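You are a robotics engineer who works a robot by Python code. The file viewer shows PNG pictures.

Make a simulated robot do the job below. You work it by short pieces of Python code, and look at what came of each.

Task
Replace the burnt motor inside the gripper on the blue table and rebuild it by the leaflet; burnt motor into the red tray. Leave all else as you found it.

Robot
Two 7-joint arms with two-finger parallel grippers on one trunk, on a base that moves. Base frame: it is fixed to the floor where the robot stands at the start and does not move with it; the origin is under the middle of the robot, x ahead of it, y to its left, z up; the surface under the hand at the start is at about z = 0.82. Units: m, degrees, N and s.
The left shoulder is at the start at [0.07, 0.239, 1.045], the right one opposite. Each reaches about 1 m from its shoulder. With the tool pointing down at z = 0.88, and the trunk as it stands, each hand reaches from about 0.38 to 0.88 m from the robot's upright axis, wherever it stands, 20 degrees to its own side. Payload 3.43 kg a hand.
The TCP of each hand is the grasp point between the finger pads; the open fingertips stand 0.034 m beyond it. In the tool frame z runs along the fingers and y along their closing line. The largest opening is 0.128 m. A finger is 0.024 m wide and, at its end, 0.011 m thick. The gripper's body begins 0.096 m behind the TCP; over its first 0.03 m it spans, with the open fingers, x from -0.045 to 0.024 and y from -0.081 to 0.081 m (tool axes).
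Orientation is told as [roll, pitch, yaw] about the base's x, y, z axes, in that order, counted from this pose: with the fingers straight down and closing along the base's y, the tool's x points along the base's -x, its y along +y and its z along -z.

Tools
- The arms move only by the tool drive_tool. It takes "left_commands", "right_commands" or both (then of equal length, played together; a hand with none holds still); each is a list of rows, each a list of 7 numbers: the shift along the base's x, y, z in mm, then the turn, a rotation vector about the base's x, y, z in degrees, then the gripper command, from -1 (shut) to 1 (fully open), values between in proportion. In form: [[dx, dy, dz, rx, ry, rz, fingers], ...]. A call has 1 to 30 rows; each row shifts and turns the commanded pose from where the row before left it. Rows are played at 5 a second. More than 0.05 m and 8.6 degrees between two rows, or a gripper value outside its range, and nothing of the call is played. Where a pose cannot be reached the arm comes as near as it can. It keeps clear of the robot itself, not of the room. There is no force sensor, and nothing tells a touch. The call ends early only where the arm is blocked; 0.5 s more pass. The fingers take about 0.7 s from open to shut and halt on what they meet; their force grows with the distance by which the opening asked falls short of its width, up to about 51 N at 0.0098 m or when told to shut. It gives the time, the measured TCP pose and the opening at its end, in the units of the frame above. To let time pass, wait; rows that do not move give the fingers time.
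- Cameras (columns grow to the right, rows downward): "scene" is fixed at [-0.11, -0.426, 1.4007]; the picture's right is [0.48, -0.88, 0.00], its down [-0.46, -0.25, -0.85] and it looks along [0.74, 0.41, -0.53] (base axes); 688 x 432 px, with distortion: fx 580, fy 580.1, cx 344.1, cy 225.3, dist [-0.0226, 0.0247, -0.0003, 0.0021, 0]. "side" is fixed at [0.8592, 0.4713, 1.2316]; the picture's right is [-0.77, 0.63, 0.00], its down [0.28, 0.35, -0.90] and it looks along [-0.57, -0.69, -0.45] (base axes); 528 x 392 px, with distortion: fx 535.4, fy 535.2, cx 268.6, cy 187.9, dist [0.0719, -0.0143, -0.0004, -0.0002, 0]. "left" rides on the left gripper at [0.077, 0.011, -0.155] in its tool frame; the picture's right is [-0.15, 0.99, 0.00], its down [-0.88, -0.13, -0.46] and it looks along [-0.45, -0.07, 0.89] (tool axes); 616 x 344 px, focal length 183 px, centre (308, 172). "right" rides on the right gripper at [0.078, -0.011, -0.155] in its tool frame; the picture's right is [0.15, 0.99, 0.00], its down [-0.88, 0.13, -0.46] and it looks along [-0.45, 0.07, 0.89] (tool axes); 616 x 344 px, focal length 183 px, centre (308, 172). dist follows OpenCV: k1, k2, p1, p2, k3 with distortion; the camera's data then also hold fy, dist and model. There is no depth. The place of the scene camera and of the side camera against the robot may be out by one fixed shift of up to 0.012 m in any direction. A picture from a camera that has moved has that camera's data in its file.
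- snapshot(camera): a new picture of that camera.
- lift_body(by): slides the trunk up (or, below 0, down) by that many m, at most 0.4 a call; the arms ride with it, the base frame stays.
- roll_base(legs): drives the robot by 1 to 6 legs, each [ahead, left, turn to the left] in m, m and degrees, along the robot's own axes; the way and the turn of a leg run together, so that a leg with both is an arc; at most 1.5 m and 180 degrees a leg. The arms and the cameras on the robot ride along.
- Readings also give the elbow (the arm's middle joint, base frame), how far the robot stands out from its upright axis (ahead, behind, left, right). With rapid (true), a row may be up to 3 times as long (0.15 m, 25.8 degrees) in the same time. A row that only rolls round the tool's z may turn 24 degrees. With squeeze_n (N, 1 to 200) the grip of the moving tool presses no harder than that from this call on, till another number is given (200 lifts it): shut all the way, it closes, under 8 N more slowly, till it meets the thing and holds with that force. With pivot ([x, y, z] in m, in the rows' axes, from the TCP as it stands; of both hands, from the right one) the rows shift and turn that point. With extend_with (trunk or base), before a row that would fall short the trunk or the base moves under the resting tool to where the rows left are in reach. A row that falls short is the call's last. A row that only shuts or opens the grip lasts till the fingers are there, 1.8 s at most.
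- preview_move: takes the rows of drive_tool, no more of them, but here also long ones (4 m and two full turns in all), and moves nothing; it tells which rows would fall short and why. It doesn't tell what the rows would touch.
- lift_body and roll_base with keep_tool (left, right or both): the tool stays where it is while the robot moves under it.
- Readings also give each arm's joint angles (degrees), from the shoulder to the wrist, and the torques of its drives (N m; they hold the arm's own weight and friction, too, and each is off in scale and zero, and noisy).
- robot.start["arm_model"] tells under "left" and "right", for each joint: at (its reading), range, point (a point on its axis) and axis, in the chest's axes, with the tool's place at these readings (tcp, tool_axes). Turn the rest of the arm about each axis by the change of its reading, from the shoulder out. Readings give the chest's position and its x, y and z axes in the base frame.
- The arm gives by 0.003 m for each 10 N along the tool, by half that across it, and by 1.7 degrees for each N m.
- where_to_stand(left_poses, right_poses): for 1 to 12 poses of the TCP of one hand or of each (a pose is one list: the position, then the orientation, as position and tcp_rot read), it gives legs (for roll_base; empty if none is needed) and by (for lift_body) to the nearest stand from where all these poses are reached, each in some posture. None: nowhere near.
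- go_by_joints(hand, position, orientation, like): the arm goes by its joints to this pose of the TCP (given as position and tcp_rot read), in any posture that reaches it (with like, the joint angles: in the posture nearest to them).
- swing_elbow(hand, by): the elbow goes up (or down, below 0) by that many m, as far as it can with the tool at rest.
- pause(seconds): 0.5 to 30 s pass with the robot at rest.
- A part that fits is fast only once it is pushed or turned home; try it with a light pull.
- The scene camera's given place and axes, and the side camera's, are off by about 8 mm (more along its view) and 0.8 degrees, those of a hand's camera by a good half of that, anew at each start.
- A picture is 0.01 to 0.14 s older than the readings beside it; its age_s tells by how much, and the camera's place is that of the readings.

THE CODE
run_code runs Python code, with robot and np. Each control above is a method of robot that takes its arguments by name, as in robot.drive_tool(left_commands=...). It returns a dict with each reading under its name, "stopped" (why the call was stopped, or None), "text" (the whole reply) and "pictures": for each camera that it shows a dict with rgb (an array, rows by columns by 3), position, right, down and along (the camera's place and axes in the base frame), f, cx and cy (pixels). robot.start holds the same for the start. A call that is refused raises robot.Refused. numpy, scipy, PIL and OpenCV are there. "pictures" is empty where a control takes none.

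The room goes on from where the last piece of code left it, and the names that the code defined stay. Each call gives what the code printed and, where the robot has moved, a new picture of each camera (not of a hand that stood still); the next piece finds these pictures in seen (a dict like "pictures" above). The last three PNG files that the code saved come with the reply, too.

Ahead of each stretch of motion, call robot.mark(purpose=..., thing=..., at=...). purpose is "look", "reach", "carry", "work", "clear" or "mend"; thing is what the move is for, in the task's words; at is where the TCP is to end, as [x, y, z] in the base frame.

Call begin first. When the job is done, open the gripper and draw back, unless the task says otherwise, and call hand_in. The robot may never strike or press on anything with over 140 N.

Request:
begin()

```text
The code runs in /workdir/runs/start0.
clock: 0.0
left_position: [0.5198, 0.0377, 1.0527]
left_tcp_rot: [0.1, 0.1, 0.2]
left_gripper_width: 0.128
left_joint angles: [110.8, 20.3, -78.9, 99.7, -67.2, 103.8, -95.8]
left_joint torques: [23.3, -0.01, 9.93, -2.4, 0.01, 0.08, 0.01]
left_elbow: [0.4567, 0.3575, 1.1964]
right_position: [0.4394, -0.3472, 1.0152]
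right_tcp_rot: [0.1, -0.1, 0.1]
right_gripper_width: 0.1278
right_joint angles: [-18.2, 127.9, 32.9, 122.3, -54.6, 79.0, -134.2]
right_joint torques: [14.47, 13.64, 7.76, -4.9, 0.05, -0.01, -0.23]
right_elbow: [0.1801, -0.5672, 1.2967]
trunk travel left (down, up): [-0.525, 0.415]
robot x, y, heading: [-0.0015, -0.0032, 0.1]
stands out: [0.568, 0.299, 0.425, 0.656]
chest position: [0.0041, -0.0015, 1.0449]
chest axes: [[1.0, 0.0, -0.0035], [0.0, 1.0, 0.0011], [0.0035, -0.0011, 1.0]]
at 0 s; pictures: scene, right, left, side
```

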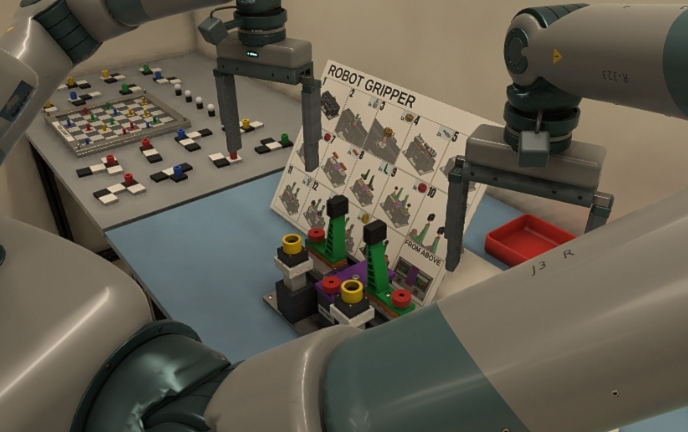

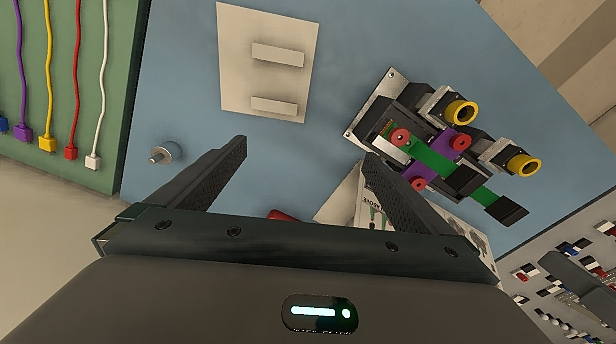

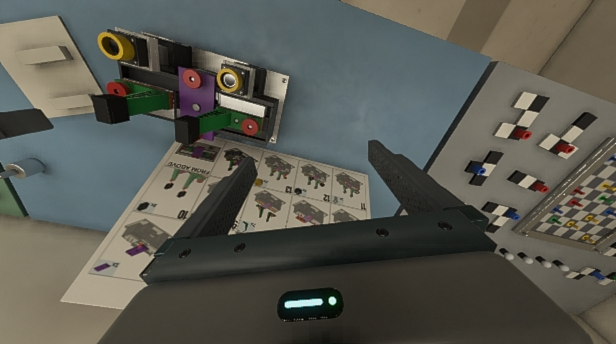

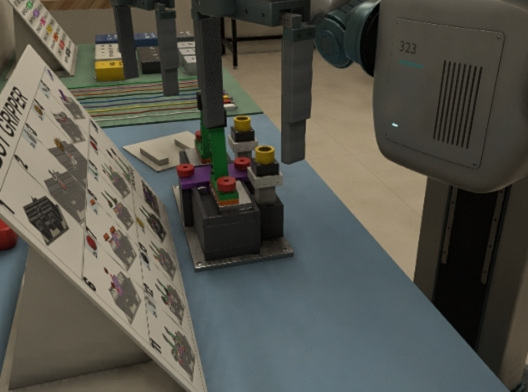

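```python
from PIL import Image
import cv2, json
print(robot.start.keys())
for k,p in robot.start['pictures'].items():
    print(k, {a:(b if a!='rgb' else b.shape) for a,b in p.items()})
print(robot.start['arm_model'])
def save(rgb,name,box=None,s=3):
    im=Image.fromarray(np.asarray(rgb).astype(np.uint8))
    if box: im=im.crop(box)
    im=im.resize((int(im.width*s),int(im.height*s)),Image.LANCZOS)
    im.save(name)
P=robot.start['pictures']
save(P['scene']['rgb'],'a.png',(250,50,510,340),4)
save(P['left']['rgb'],'b.png',(0,0,400,320),3.5)
save(P['side']['rgb'],'c.png',(0,30,330,392),3.5)
```

```text
dict_keys(['stopped', 'text', 'clock', 'left_position', 'left_tcp_rot', 'left_gripper_width', 'left_joint angles', 'left_joint torques', 'left_elbow', 'right_position', 'right_tcp_rot', 'right_gripper_width', 'right_joint angles', 'right_joint torques', 'right_elbow', 'trunk travel left (down, up)', 'robot x, y, heading', 'stands out', 'chest position', 'chest axes', 'pictures', 'arm_model'])
scene {'position': array([-0.11  , -0.426 ,  1.4007]), 'right': array([ 0.4813, -0.8766,  0.    ]), 'down': array([-0.4634, -0.2545, -0.8488]), 'along': array([ 0.744 ,  0.4085, -0.5287]), 'f': 580.0, 'cx': 344.1, 'cy': 225.3, 'fy': 580.1, 'dist': array([-0.0226,  0.0247, -0.0003,  0.0021,  0.    ]), 'model': 'radial', 'age_s': 0.107, 'rgb': (432, 688, 3)}
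right {'position': array([ 0.3618, -0.3591,  1.1725]), 'right': array([-0.1474,  0.9891,  0.0013]), 'down': array([0.8799, 0.1305, 0.4569]), 'along': array([ 0.4517,  0.0684, -0.8895]), 'f': 182.8, 'cx': 308.0, 'cy': 172.0, 'age_s': 0.123, 'rgb': (344, 616, 3)}
left {'position': array([0.4429, 0.0487, 1.2091]), 'right': array([ 1.459e-01,  9.893e-01, -5.000e-04]), 'down': array([ 0.8814, -0.1297,  0.4543]), 'along': array([ 0.4493, -0.0668, -0.8909]), 'f': 182.8, 'cx': 308.0, 'cy': 172.0, 'age_s': 0.125, 'rgb': (344, 616, 3)}
side {'position': array([0.8592, 0.4713, 1.2316]), 'right': array([-0.7746,  0.6324,  0.    ]), 'down': array([ 0.2821,  0.3455, -0.895 ]), 'along': array([-0.5661, -0.6933, -0.446 ]), 'f': 535.4, 'cx': 268.6, 'cy': 187.9, 'fy': 535.2, 'dist': array([ 0.0719, -0.0143, -0.0004, -0.0002,  0.    ]), 'model': 'radial', 'age_s': 0.12, 'rgb': (392, 528, 3)}
{'left': {'at': [110.81, 20.28, -78.93, 99.66, -67.19, 103.85, -95.81], 'range': [[-66.0, 170.0], [-23.0, 147.0], [-147.0, 147.0], [2.0, 144.0], [-164.0, 164.0], [-115.0, 115.0], [-172.0, 172.0]], 'point': [[0.0664, 0.1645, 0.0004], [0.0664, 0.2406, 0.0003], [0.1789, 0.2852, 0.0435], [0.4496, 0.3592, 0.1541], [0.4897, 0.2614, 0.1925], [0.5122, 0.0404, 0.2479], [0.5126, 0.0403, 0.1929]], 'axis': [[0.0, -1.0, 0.0011], [-0.3585, 0.0011, 0.9335], [-0.8757, -0.3469, -0.3359], [0.4139, -0.1812, -0.8921], [-0.0982, 0.9654, -0.2416], [0.9947, 0.1027, 0.0061], [-0.0063, 0.0017, 1.0]], 'slides': [False, False, False, False, False, False, False], 'tcp': [0.5137, 0.04, 0.0119], 'tool_axes': [[-1.0, -0.0014, -0.0063], [-0.0014, 1.0, -0.0017], [0.0063, -0.0017, -1.0]]}, 'right': {'at': [-18.19, 127.86, 32.89, 122.27, -54.6, 78.98, -134.2], 'range': [[-66.0, 170.0], [-23.0, 147.0], [-147.0, 147.0], [2.0, 144.0], [-164.0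, 164.0], [-115.0, 115.0], [-172.0, 172.0]], 'point': [[0.0664, -0.1621, 0.0008], [0.0664, -0.2382, 0.0009], [0.0907, -0.3396, 0.076], [0.1779, -0.5653, 0.2562], [0.2733, -0.5055, 0.2547], [0.4303, -0.3446, 0.2119], [0.4307, -0.3446, 0.1569]], 'axis': [[0.0, -1.0, 0.0011], [-0.9511, 0.0004, 0.3088], [0.1896, -0.7888, 0.5847], [-0.3117, 0.5163, 0.7976], [0.686, 0.7031, -0.187], [-0.7164, 0.6976, -0.0053], [0.0067, -0.0007, -1.0]], 'slides': [False, False, False, False, False, False, False], 'tcp': [0.4319, -0.3447, -0.0241], 'tool_axes': [[-1.0, 0.0007, -0.0067], [0.0007, 1.0, -0.0007], [0.0067, -0.0007, -1.0]]}}
at 0 s; pictures: a.png, b.png, c.png
```

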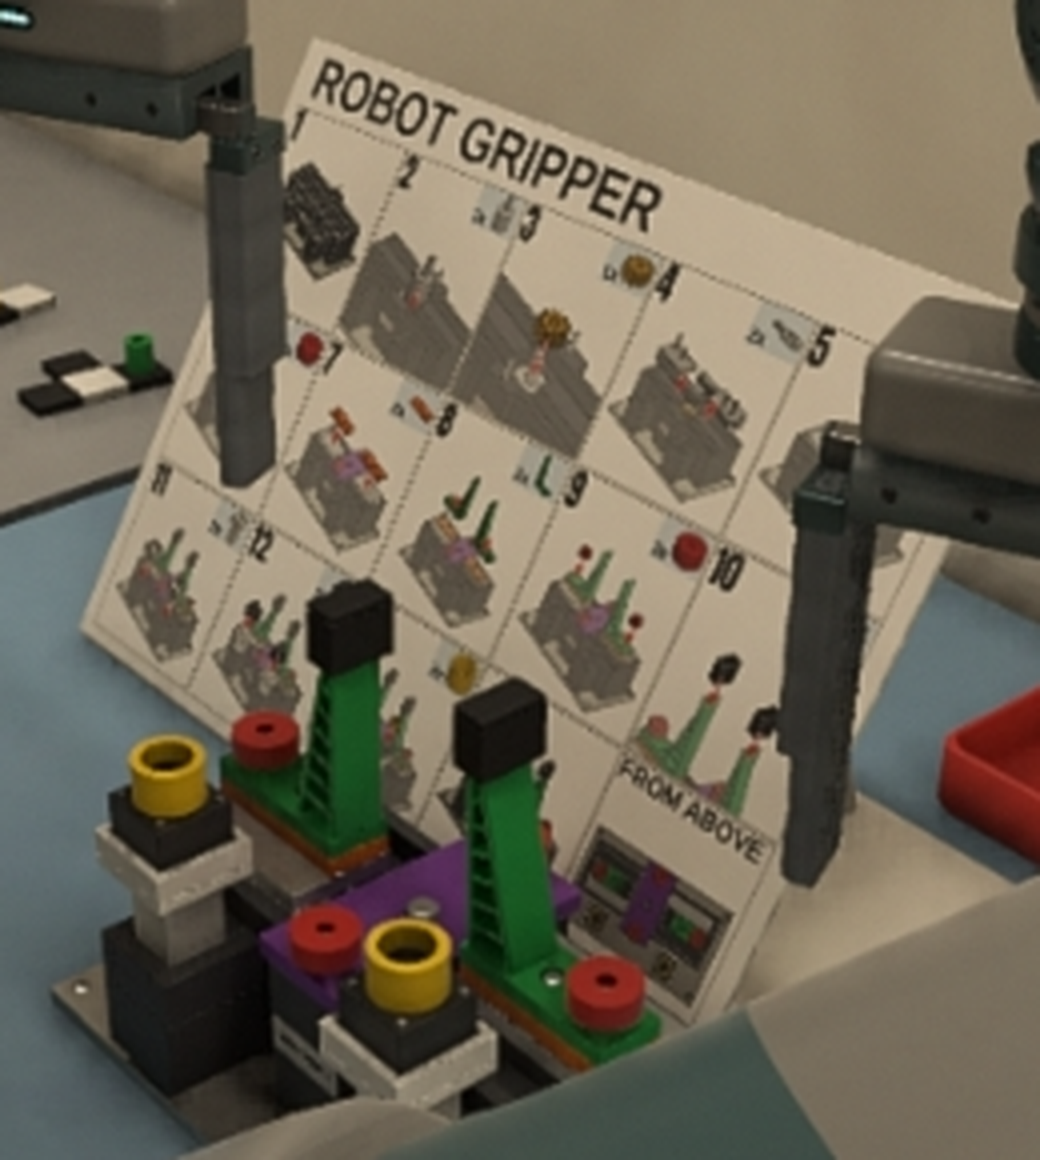

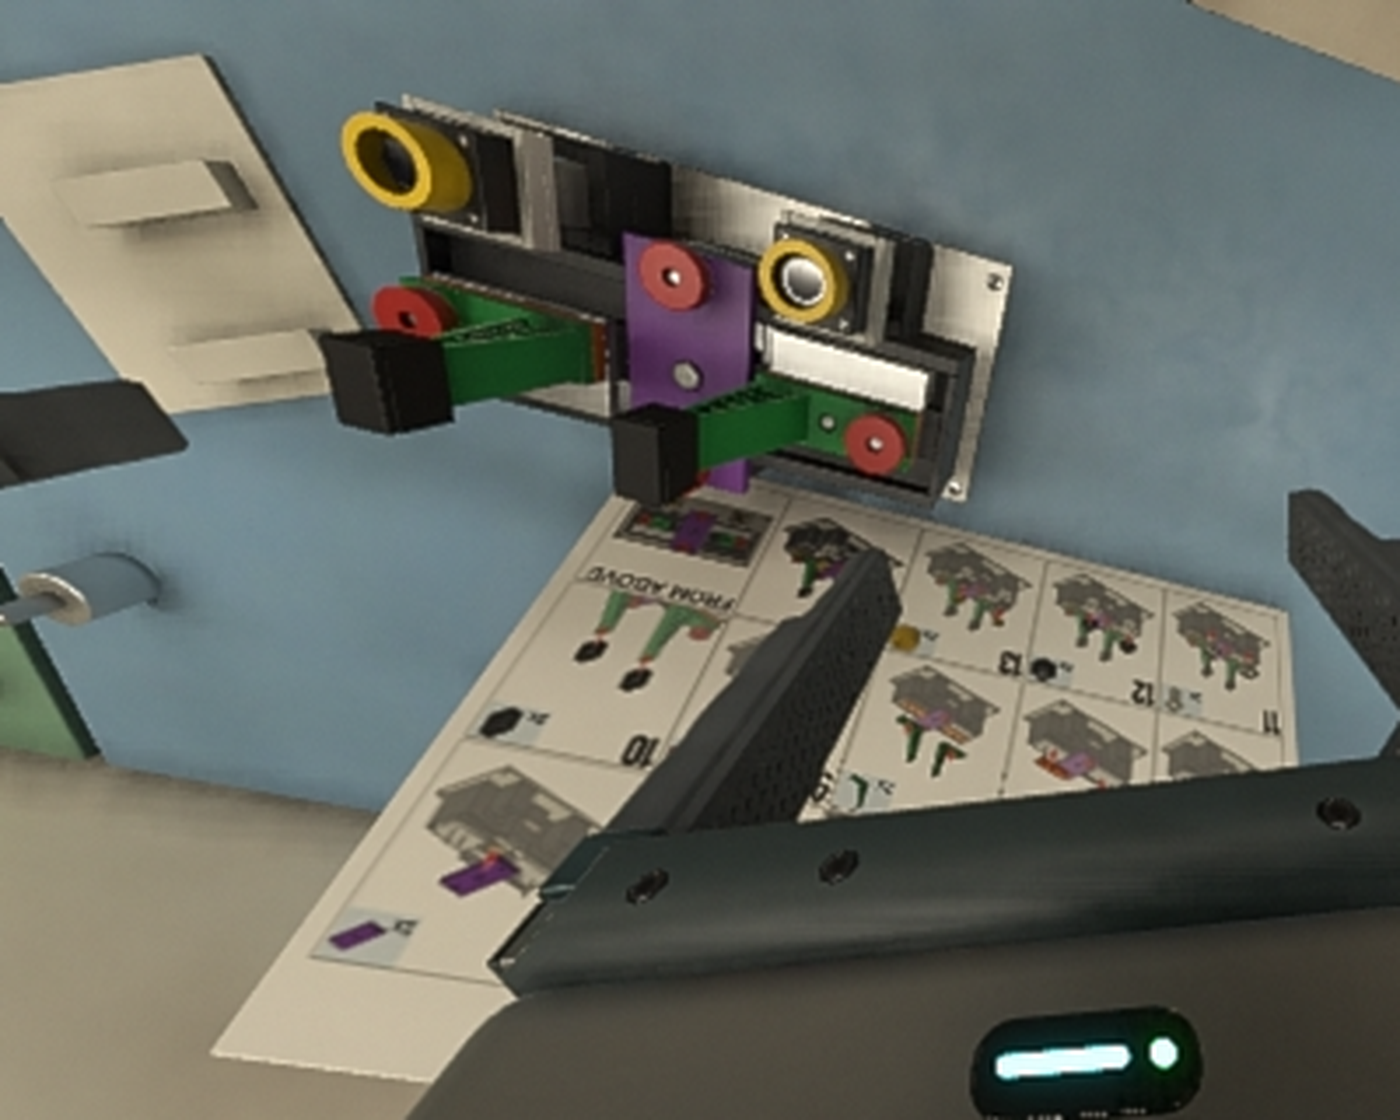

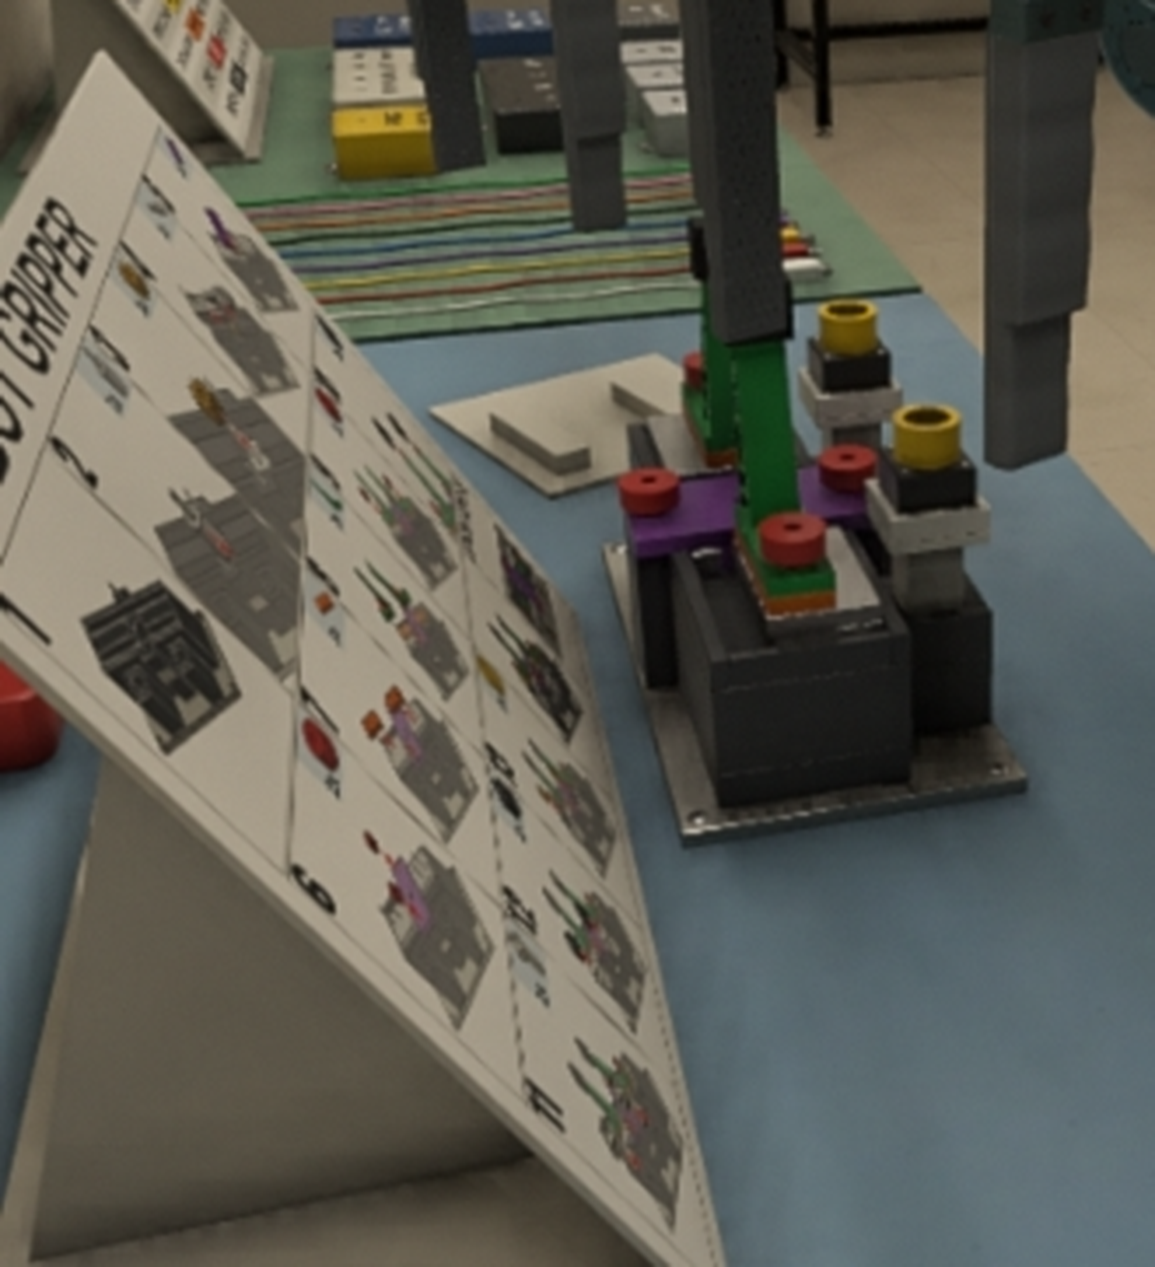

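```python
save(P['right']['rgb'],'a.png',(320,50,560,250),6)
save(P['right']['rgb'],'b.png',(110,0,350,240),5)
save(P['scene']['rgb'],'c.png',(310,70,480,260),7)
```

```text
at 0 s; pictures: a.png, b.png, c.png
```

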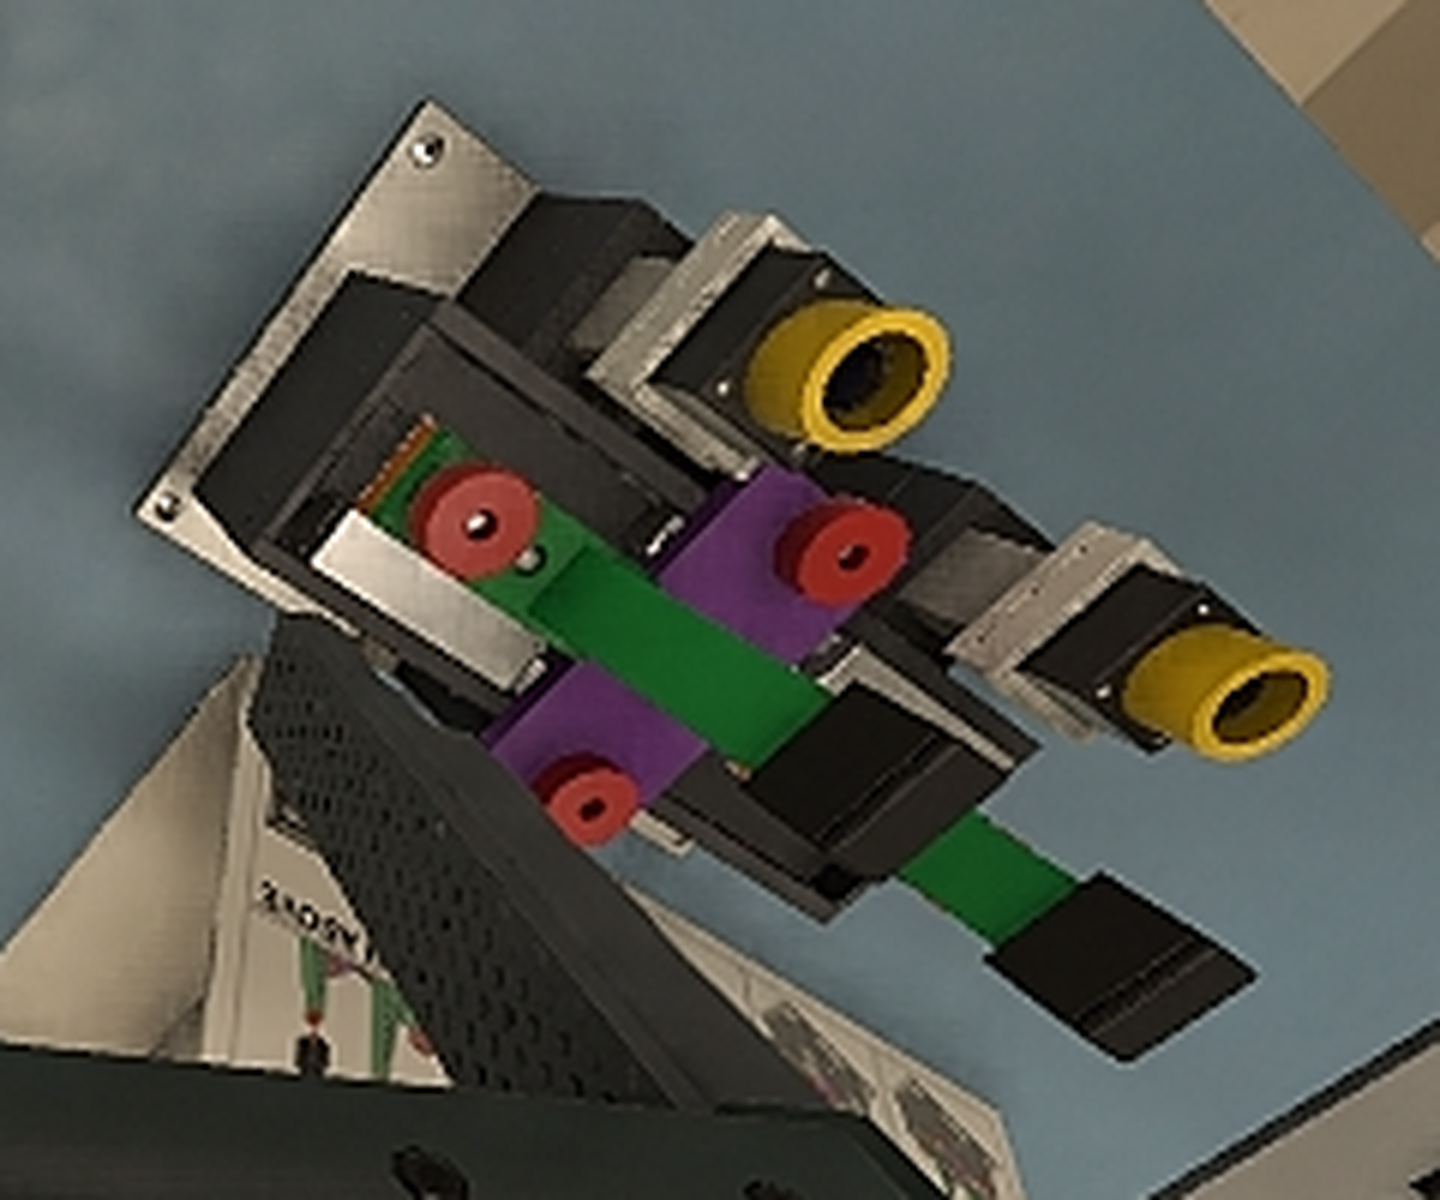

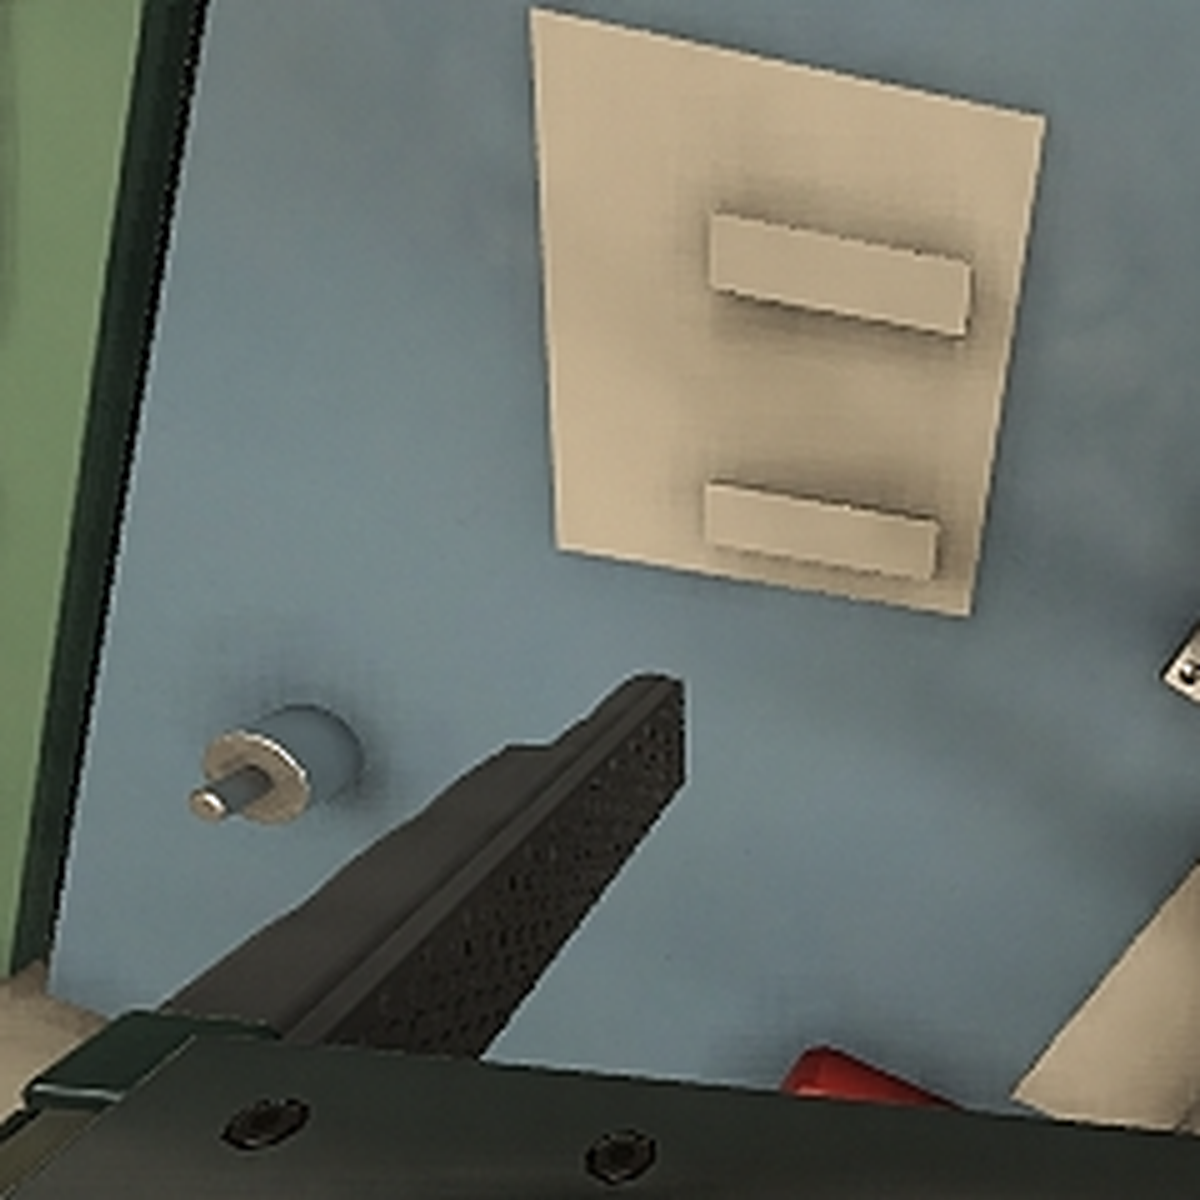

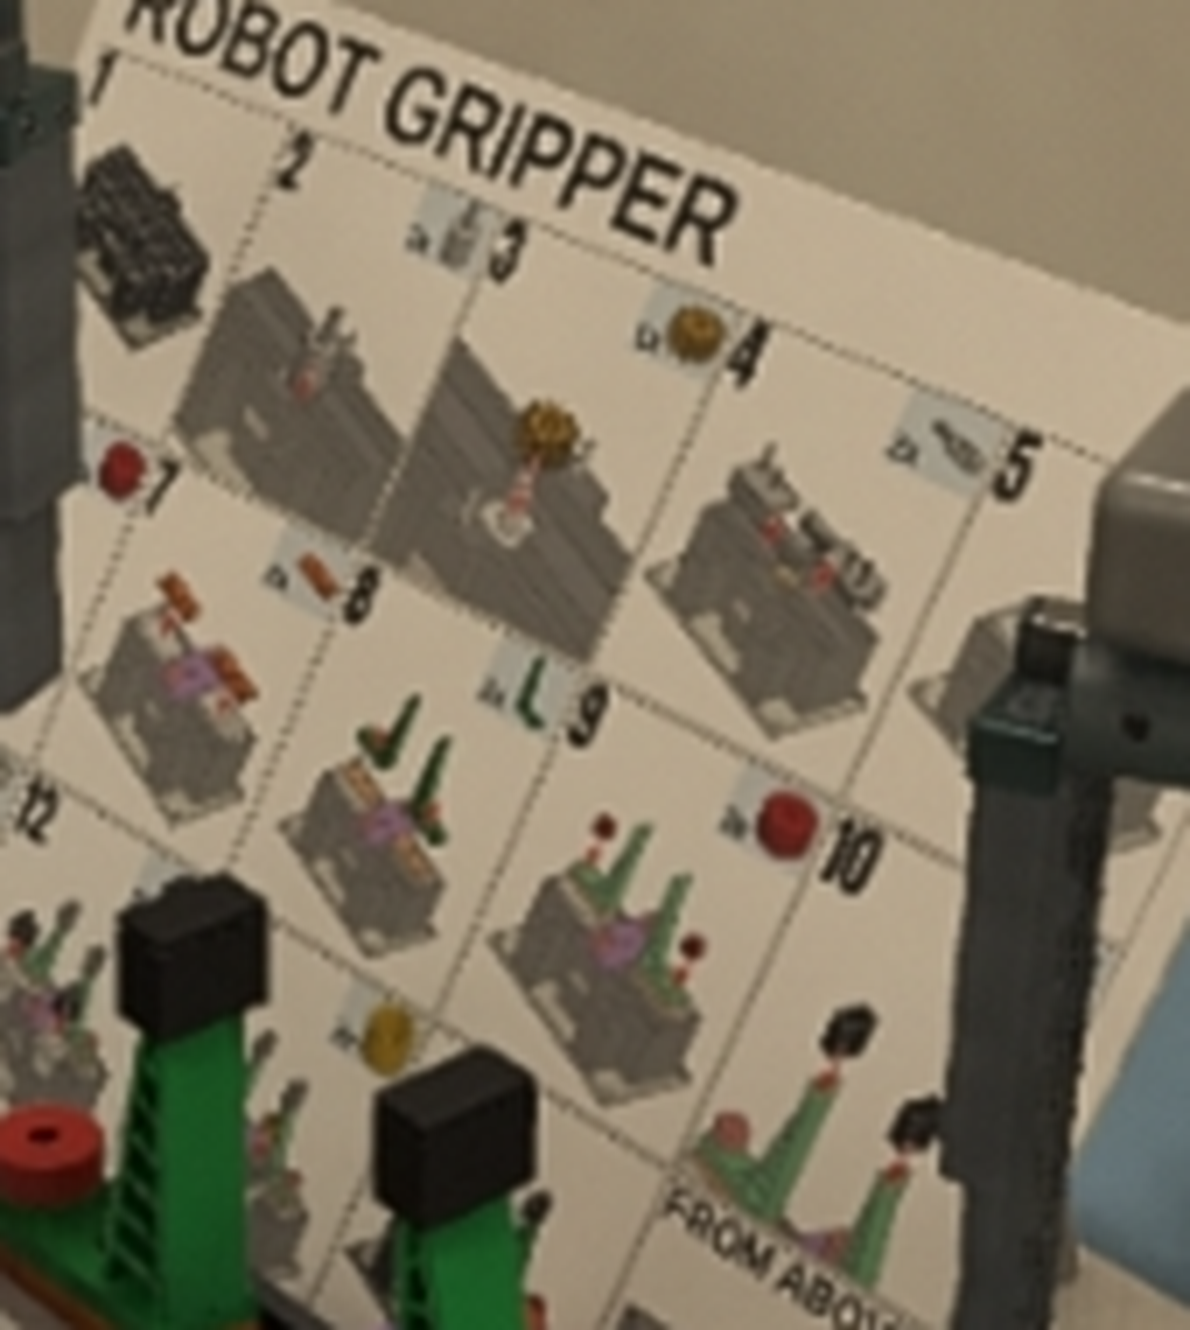

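```python
from scipy.spatial.transform import Rotation as Rot
from scipy.optimize import least_squares
np.set_printoptions(precision=4,suppress=True,linewidth=160)
def camK(p):
    return np.array([[p['f'],0,p['cx']],[0,p.get('fy',p['f']),p['cy']],[0,0,1.]]), np.array(p.get('dist',np.zeros(5)),float)
def camR(p):
    R=np.array([p['right'],p['down'],p['along']],float)
    u,s,vt=np.linalg.svd(R); return u@vt
def ray(p,uv):
    K,d=camK(p)
    n=cv2.undistortPoints(np.array([[uv]],float),K,d)[0,0]
    v=camR(p).T@np.array([n[0],n[1],1.]); return np.array(p['position'],float),v/np.linalg.norm(v)
def proj(p,X):
    K,d=camK(p); X=np.atleast_2d(np.array(X,float))
    Y=(X-np.array(p['position']))@camR(p).T
    uv,_=cv2.projectPoints(Y,np.zeros(3),np.zeros(3),K,d); return uv[:,0,:]
def tri(obs):
    A=np.zeros((3,3));b=np.zeros(3)
    for p,uv in obs:
        o,v=ray(p,uv); M=np.eye(3)-np.outer(v,v); A+=M;b+=M@o
    X=np.linalg.solve(A,b)
    return X,[np.round(proj(p,X)[0]-uv,1).tolist() for p,uv in obs]
def onz(p,uv,z):
    o,v=ray(p,uv); return o+v*(z-o[2])/v[2]
P0=P
def c(box0,s,xy): return (box0[0]+xy[0]/s-0.5,box0[1]+xy[1]/s-0.5)
sc=lambda x,y:(P0['scene'],c((250,50),4,(x,y)))
le=lambda x,y:(P0['left'],c((0,0),3.5,(x,y)))
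si=lambda x,y:(P0['side'],c((0,30),3.5,(x,y)))
ri=lambda x,y:(P0['right'],c((320,50),6,(x,y)))
pts={
'nutNear':[sc(326,928),le(672,275),si(848,457),ri(852,553)],
'nutFar':[si(649,480),ri(592,807)],
'nutL':[sc(265,729),le(876,444),si(792,527)],
'nutR':[sc(606,981),le(405,318),ri(482,523)],
'yelL':[sc(167,759),le(797,280),si(927,417),ri(1260,705)],
'yelR':[sc(408,946),le(387,160),si(848,309),ri(875,378)],
'shaft':[sc(423,906),le(686,376)],
'plateNL':[sc(52,992),le(1013,266),si(1026,778)],
'plateFL':[le(966,500),si(683,828)],
'plateNR':[le(405,95),ri(428,100)],
'plateFR':[si(604,545),ri(136,514)],
}
for k,o in pts.items():
    X,r=tri(o); print(k,X,r)
    hh=[q for q in o if q[0] is P0['left'] or q[0] is P0['right']]
    if len(hh)==2: print('    hands',*tri(hh))
```

```text
nutNear [ 0.4203 -0.1175  0.9164] [[1.8, 8.6], [-0.6, 2.2], [5.0, -2.5], [1.8, 7.4]]
    hands [ 0.4144 -0.1194  0.9085] [[-0.5, -2.1], [-1.2, 1.7]]
nutFar [ 0.4961 -0.1564  0.9099] [[4.5, -0.2], [-3.2, 2.6]]
nutL [ 0.5007 -0.0456  0.9354] [[1.5, 3.8], [2.2, 5.1], [4.8, -3.5]]
nutR [ 0.418  -0.2189  0.9366] [[1.3, 8.0], [-3.8, 0.3], [5.3, 5.4]]
    hands [ 0.4158 -0.2232  0.9261] [[-0.4, -1.3], [-0.6, 1.2]]
yelL [ 0.4308 -0.0501  0.9587] [[2.1, 7.3], [-0.2, 1.6], [5.7, -2.6], [0.9, 7.5]]
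    hands [ 0.4258 -0.0511  0.9526] [[-0.4, -2.9], [-2.0, 2.0]]
yelR [ 0.3786 -0.1715  0.959 ] [[2.6, 8.6], [-1.0, 2.6], [4.9, -2.5], [1.5, 8.9]]
    hands [ 0.3724 -0.1739  0.9528] [[-1.2, -2.6], [-1.6, 2.0]]
shaft [ 0.4578 -0.1286  0.9173] [[-2.0, 1.1], [-1.1, 1.8]]
plateNL [0.4393 0.0167 0.8318] [[1.2, 3.1], [1.7, 4.0], [3.6, -3.6]]
plateFL [ 0.5593 -0.0438  0.8209] [[-1.1, 1.7], [3.3, 1.2]]
plateNR [ 0.3276 -0.2372  0.8537] [[-0.1, -0.2], [-0.1, 0.1]]
    hands [ 0.3276 -0.2372  0.8537] [[-0.1, -0.2], [-0.1, 0.1]]
plateFR [ 0.4554 -0.28    0.8194] [[3.2, 0.1], [-1.8, 2.1]]
at 0 s; pictures: none, as the robot has not moved
```

```python
from PIL import ImageDraw
def zoom(p,box,s=8,name=None,marks=None,gamma=1.0,grid=10):
    rgb=np.asarray(p['rgb'] if isinstance(p,dict) else p).astype(np.float32)
    if gamma!=1: rgb=255*(rgb/255)**gamma
    im=Image.fromarray(rgb.clip(0,255).astype(np.uint8)).crop(box)
    im=im.resize((im.width*s,im.height*s),Image.BICUBIC)
    d=ImageDraw.Draw(im)
    if grid:
        for x in range((box[0]//grid+1)*grid,box[2],grid):
            X=(x-box[0]+0.5)*s; d.line([(X,0),(X,8)],fill=(255,255,0)); d.text((X-8,9),str(x),fill=(255,255,0))
        for y in range((box[1]//grid+1)*grid,box[3],grid):
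            Y=(y-box[1]+0.5)*s; d.line([(0,Y),(8,Y)],fill=(255,255,0)); d.text((10,Y-5),str(y),fill=(255,255,0))
    if marks is not None:
        for m in marks:
            X=(m[0]-box[0]+0.5)*s;Y=(m[1]-box[1]+0.5)*s
            d.ellipse([X-2,Y-2,X+2,Y+2],outline=(0,255,255))
    if name: im.save(name)
    return im
def tile(ims,name,cols=2):
    w=max(i.width for i in ims);h=max(i.height for i in ims)
    rows=(len(ims)+cols-1)//cols
    T=Image.new('RGB',(w*cols,h*rows))
    for k,i in enumerate(ims): T.paste(i,((k%cols)*w,(k//cols)*h))
    T.save(name)
R0=np.diag([-1.,1,-1])
def toolR(rpy): return Rot.from_euler('xyz',rpy,degrees=True).as_matrix()@R0
def tips(pos,rpy,w):
    R=toolR(rpy); out=[]
    for sy in(-1,1):
        for yy in (w/2,w/2+0.011):
            for sx in(-1,1):
                out.append(np.array(pos)+R@np.array([sx*0.012,sy*yy,0.034]))
    return np.array(out)
S=robot.start
TL=tips(S['left_position'],S['left_tcp_rot'],S['left_gripper_width']);TR=tips(S['right_position'],S['right_tcp_rot'],S['right_gripper_width'])
for k in P0: print(k,proj(P0[k],TL).round(1).tolist(),proj(P0[k],TR).round(1).tolist())
g=0.6
tile([zoom(P0['left'],(220,130,280,190),10,marks=proj(P0['left'],TL),gamma=g),zoom(P0['left'],(350,120,410,180),10,marks=proj(P0['left'],TL),gamma=g),
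      zoom(P0['right'],(210,120,270,180),10,marks=proj(P0['right'],TR),gamma=g),zoom(P0['right'],(345,135,405,195),10,marks=proj(P0['right'],TR),gamma=g)],'a.png')
A=np.vstack([TL,TR])
tile([zoom(P0['scene'],(205,120,265,180),10,marks=proj(P0['scene'],A),gamma=g),zoom(P0['scene'],(280,135,340,195),10,marks=proj(P0['scene'],A),gamma=g),
      zoom(P0['scene'],(425,235,485,295),10,marks=proj(P0['scene'],A),gamma=g),zoom(P0['left'],(0,90,60,150),10,marks=proj(P0['left'],A),gamma=g)],'b.png')
tile([zoom(P0['side'],(105,45,165,105),10,marks=proj(P0['side'],A),gamma=g),zoom(P0['side'],(140,60,200,120),10,marks=proj(P0['side'],A),gamma=g),
      zoom(P0['side'],(185,90,245,150),10,marks=proj(P0['side'],A),gamma=g),zoom(P0['side'],(265,125,325,185),10,marks=proj(P0['side'],A),gamma=g)],'c.png')
```

```text
scene [[315.6, 173.8], [306.9, 180.5], [322.1, 175.4], [313.5, 182.2], [244.6, 155.7], [235.0, 161.7], [238.9, 154.3], [229.2, 160.2]] [[574.9, 307.9], [570.8, 320.5], [585.2, 310.9], [581.4, 323.8], [464.7, 274.7], [458.0, 285.6], [455.9, 272.1], [449.1, 282.8]]
right [[542.9, 266.9], [557.0, 254.4], [535.2, 266.1], [549.0, 253.5], [629.4, 275.9], [647.0, 264.3], [636.6, 276.7], [654.5, 265.1]] [[250.8, 158.6], [250.9, 138.2], [241.0, 157.3], [240.6, 136.7], [360.2, 173.1], [366.1, 154.3], [369.2, 174.4], [375.6, 155.7]]
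left [[256.1, 173.4], [250.1, 154.6], [247.0, 174.6], [240.6, 155.9], [366.2, 158.5], [366.1, 137.9], [376.1, 157.1], [376.6, 136.4]] [[-40.7, 144.1], [-60.1, 125.7], [-47.9, 145.3], [-67.6, 127.0], [46.8, 129.7], [31.0, 109.9], [54.7, 128.4], [39.2, 108.5]]
side [[216.1, 124.8], [232.8, 120.5], [210.8, 122.4], [227.4, 118.1], [288.7, 158.3], [306.3, 152.4], [296.1, 161.7], [313.7, 155.6]] [[131.6, 77.3], [144.0, 75.2], [128.7, 76.0], [141.0, 73.9], [168.4, 93.6], [181.3, 91.0], [171.9, 95.2], [184.9, 92.5]]
at 0 s; pictures: a.png, b.png, c.png
```

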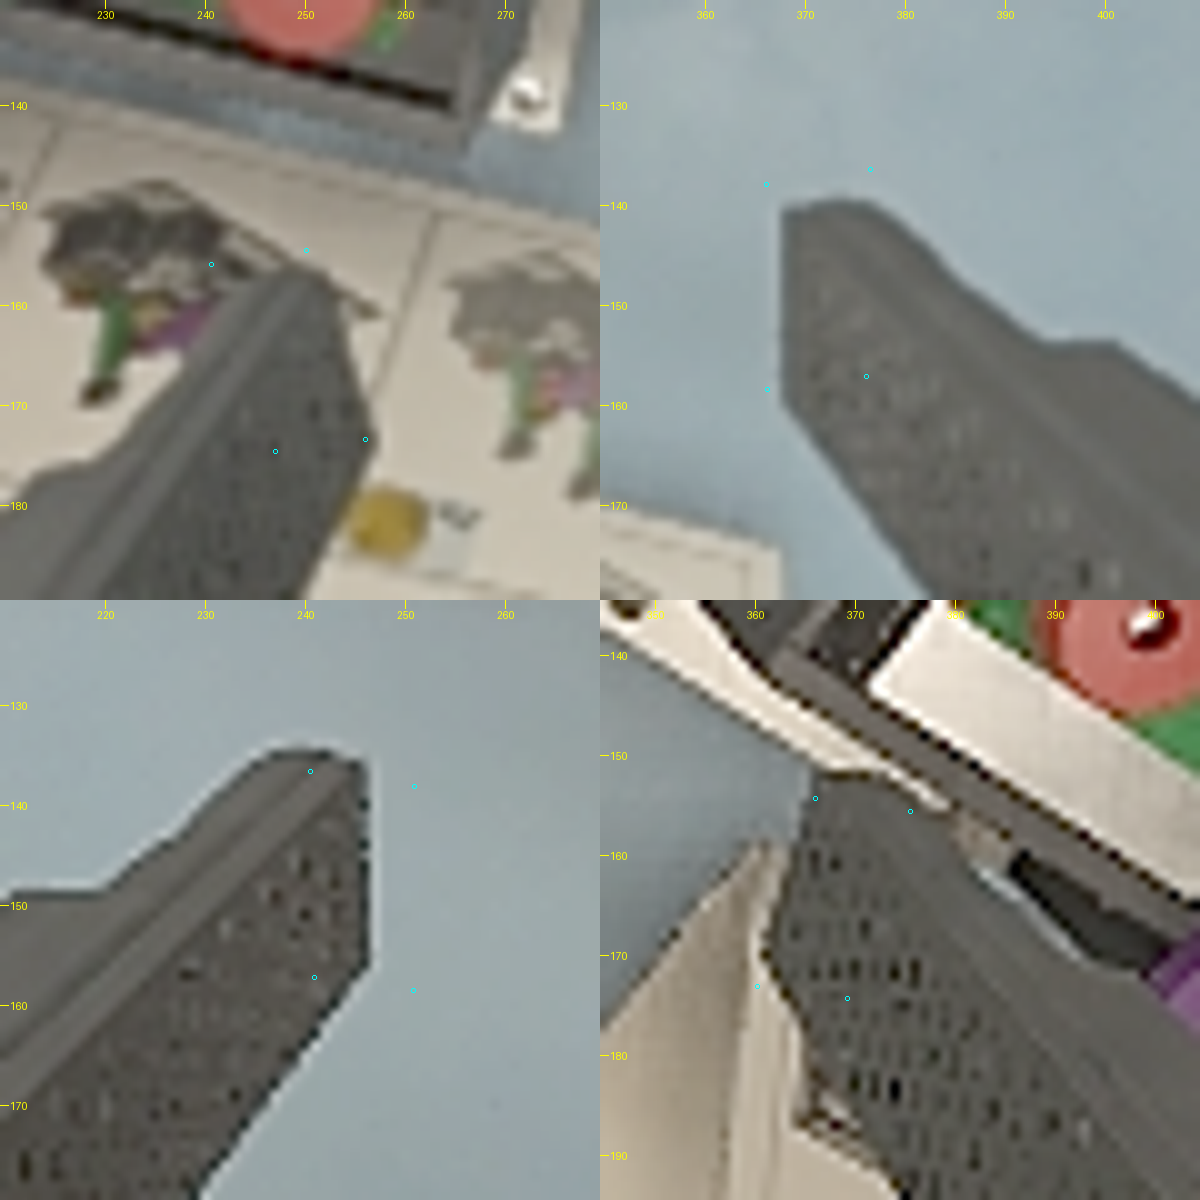

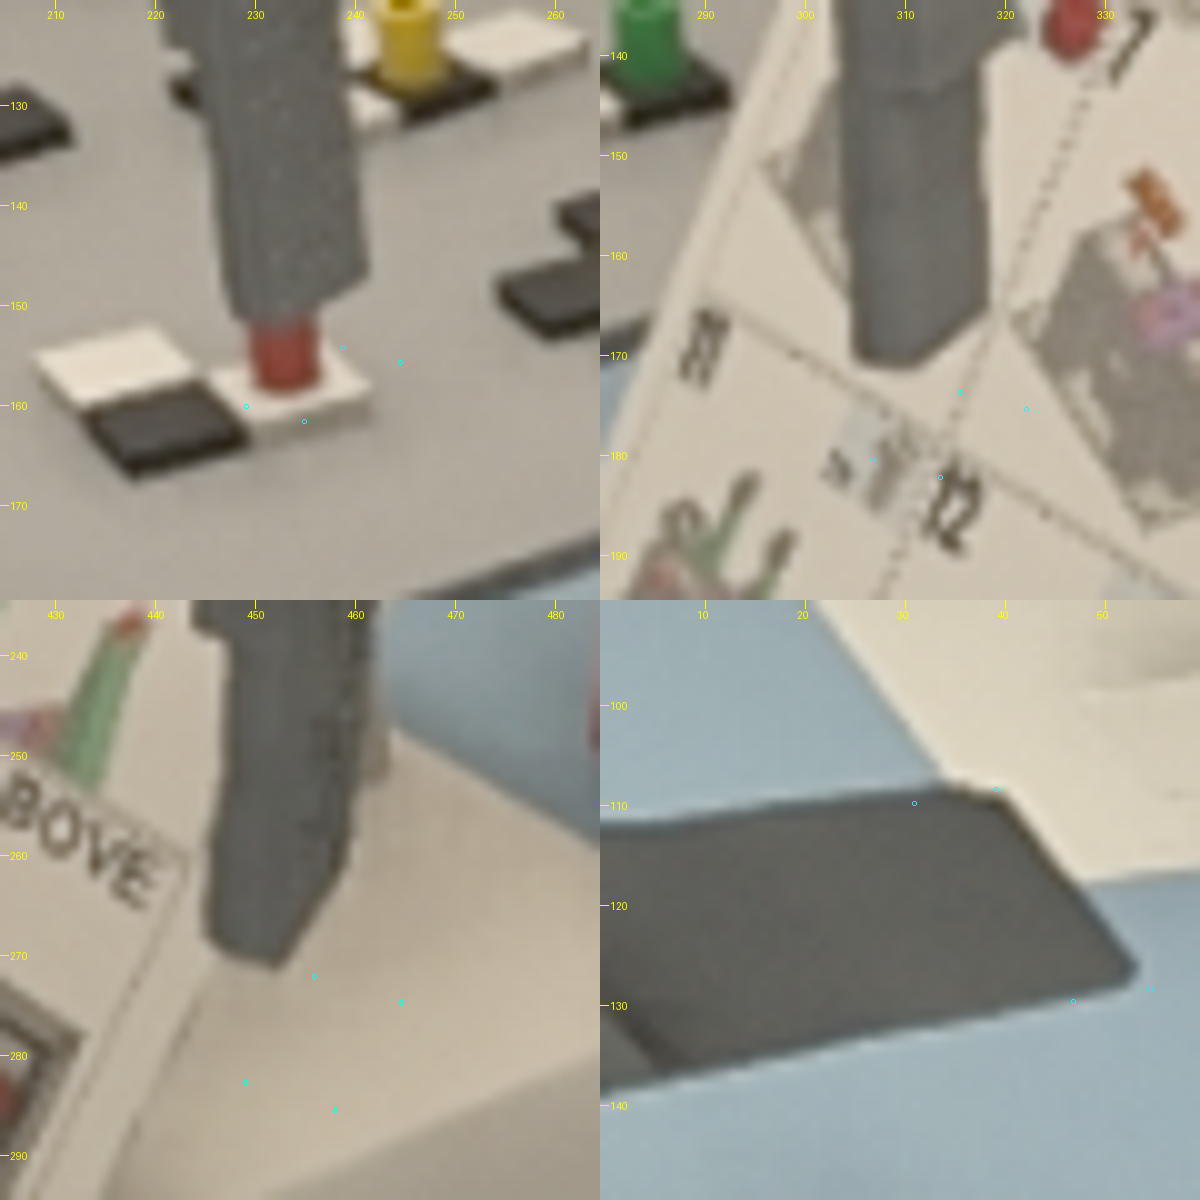

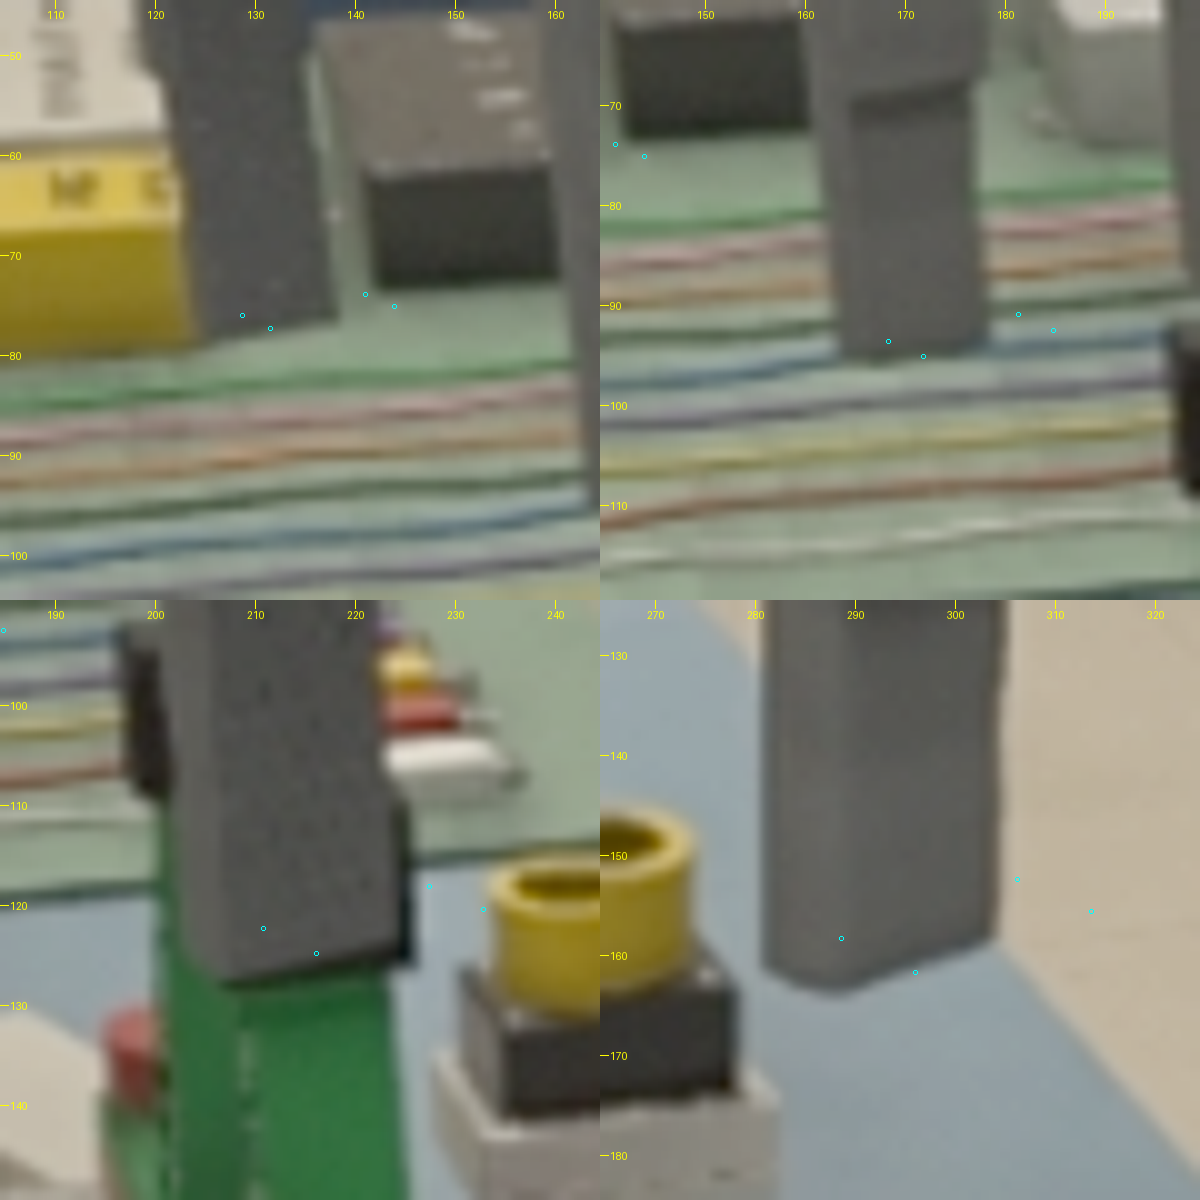

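```python
g=0.7
zoom(P0['scene'],(255,185,425,335),8,'a.png',gamma=g)
zoom(P0['left'],(85,20,295,155),7,'b.png',gamma=g)
zoom(P0['side'],(160,90,305,280),7,'c.png',gamma=g)
```

```text
at 0 s; pictures: a.png, b.png, c.png
```

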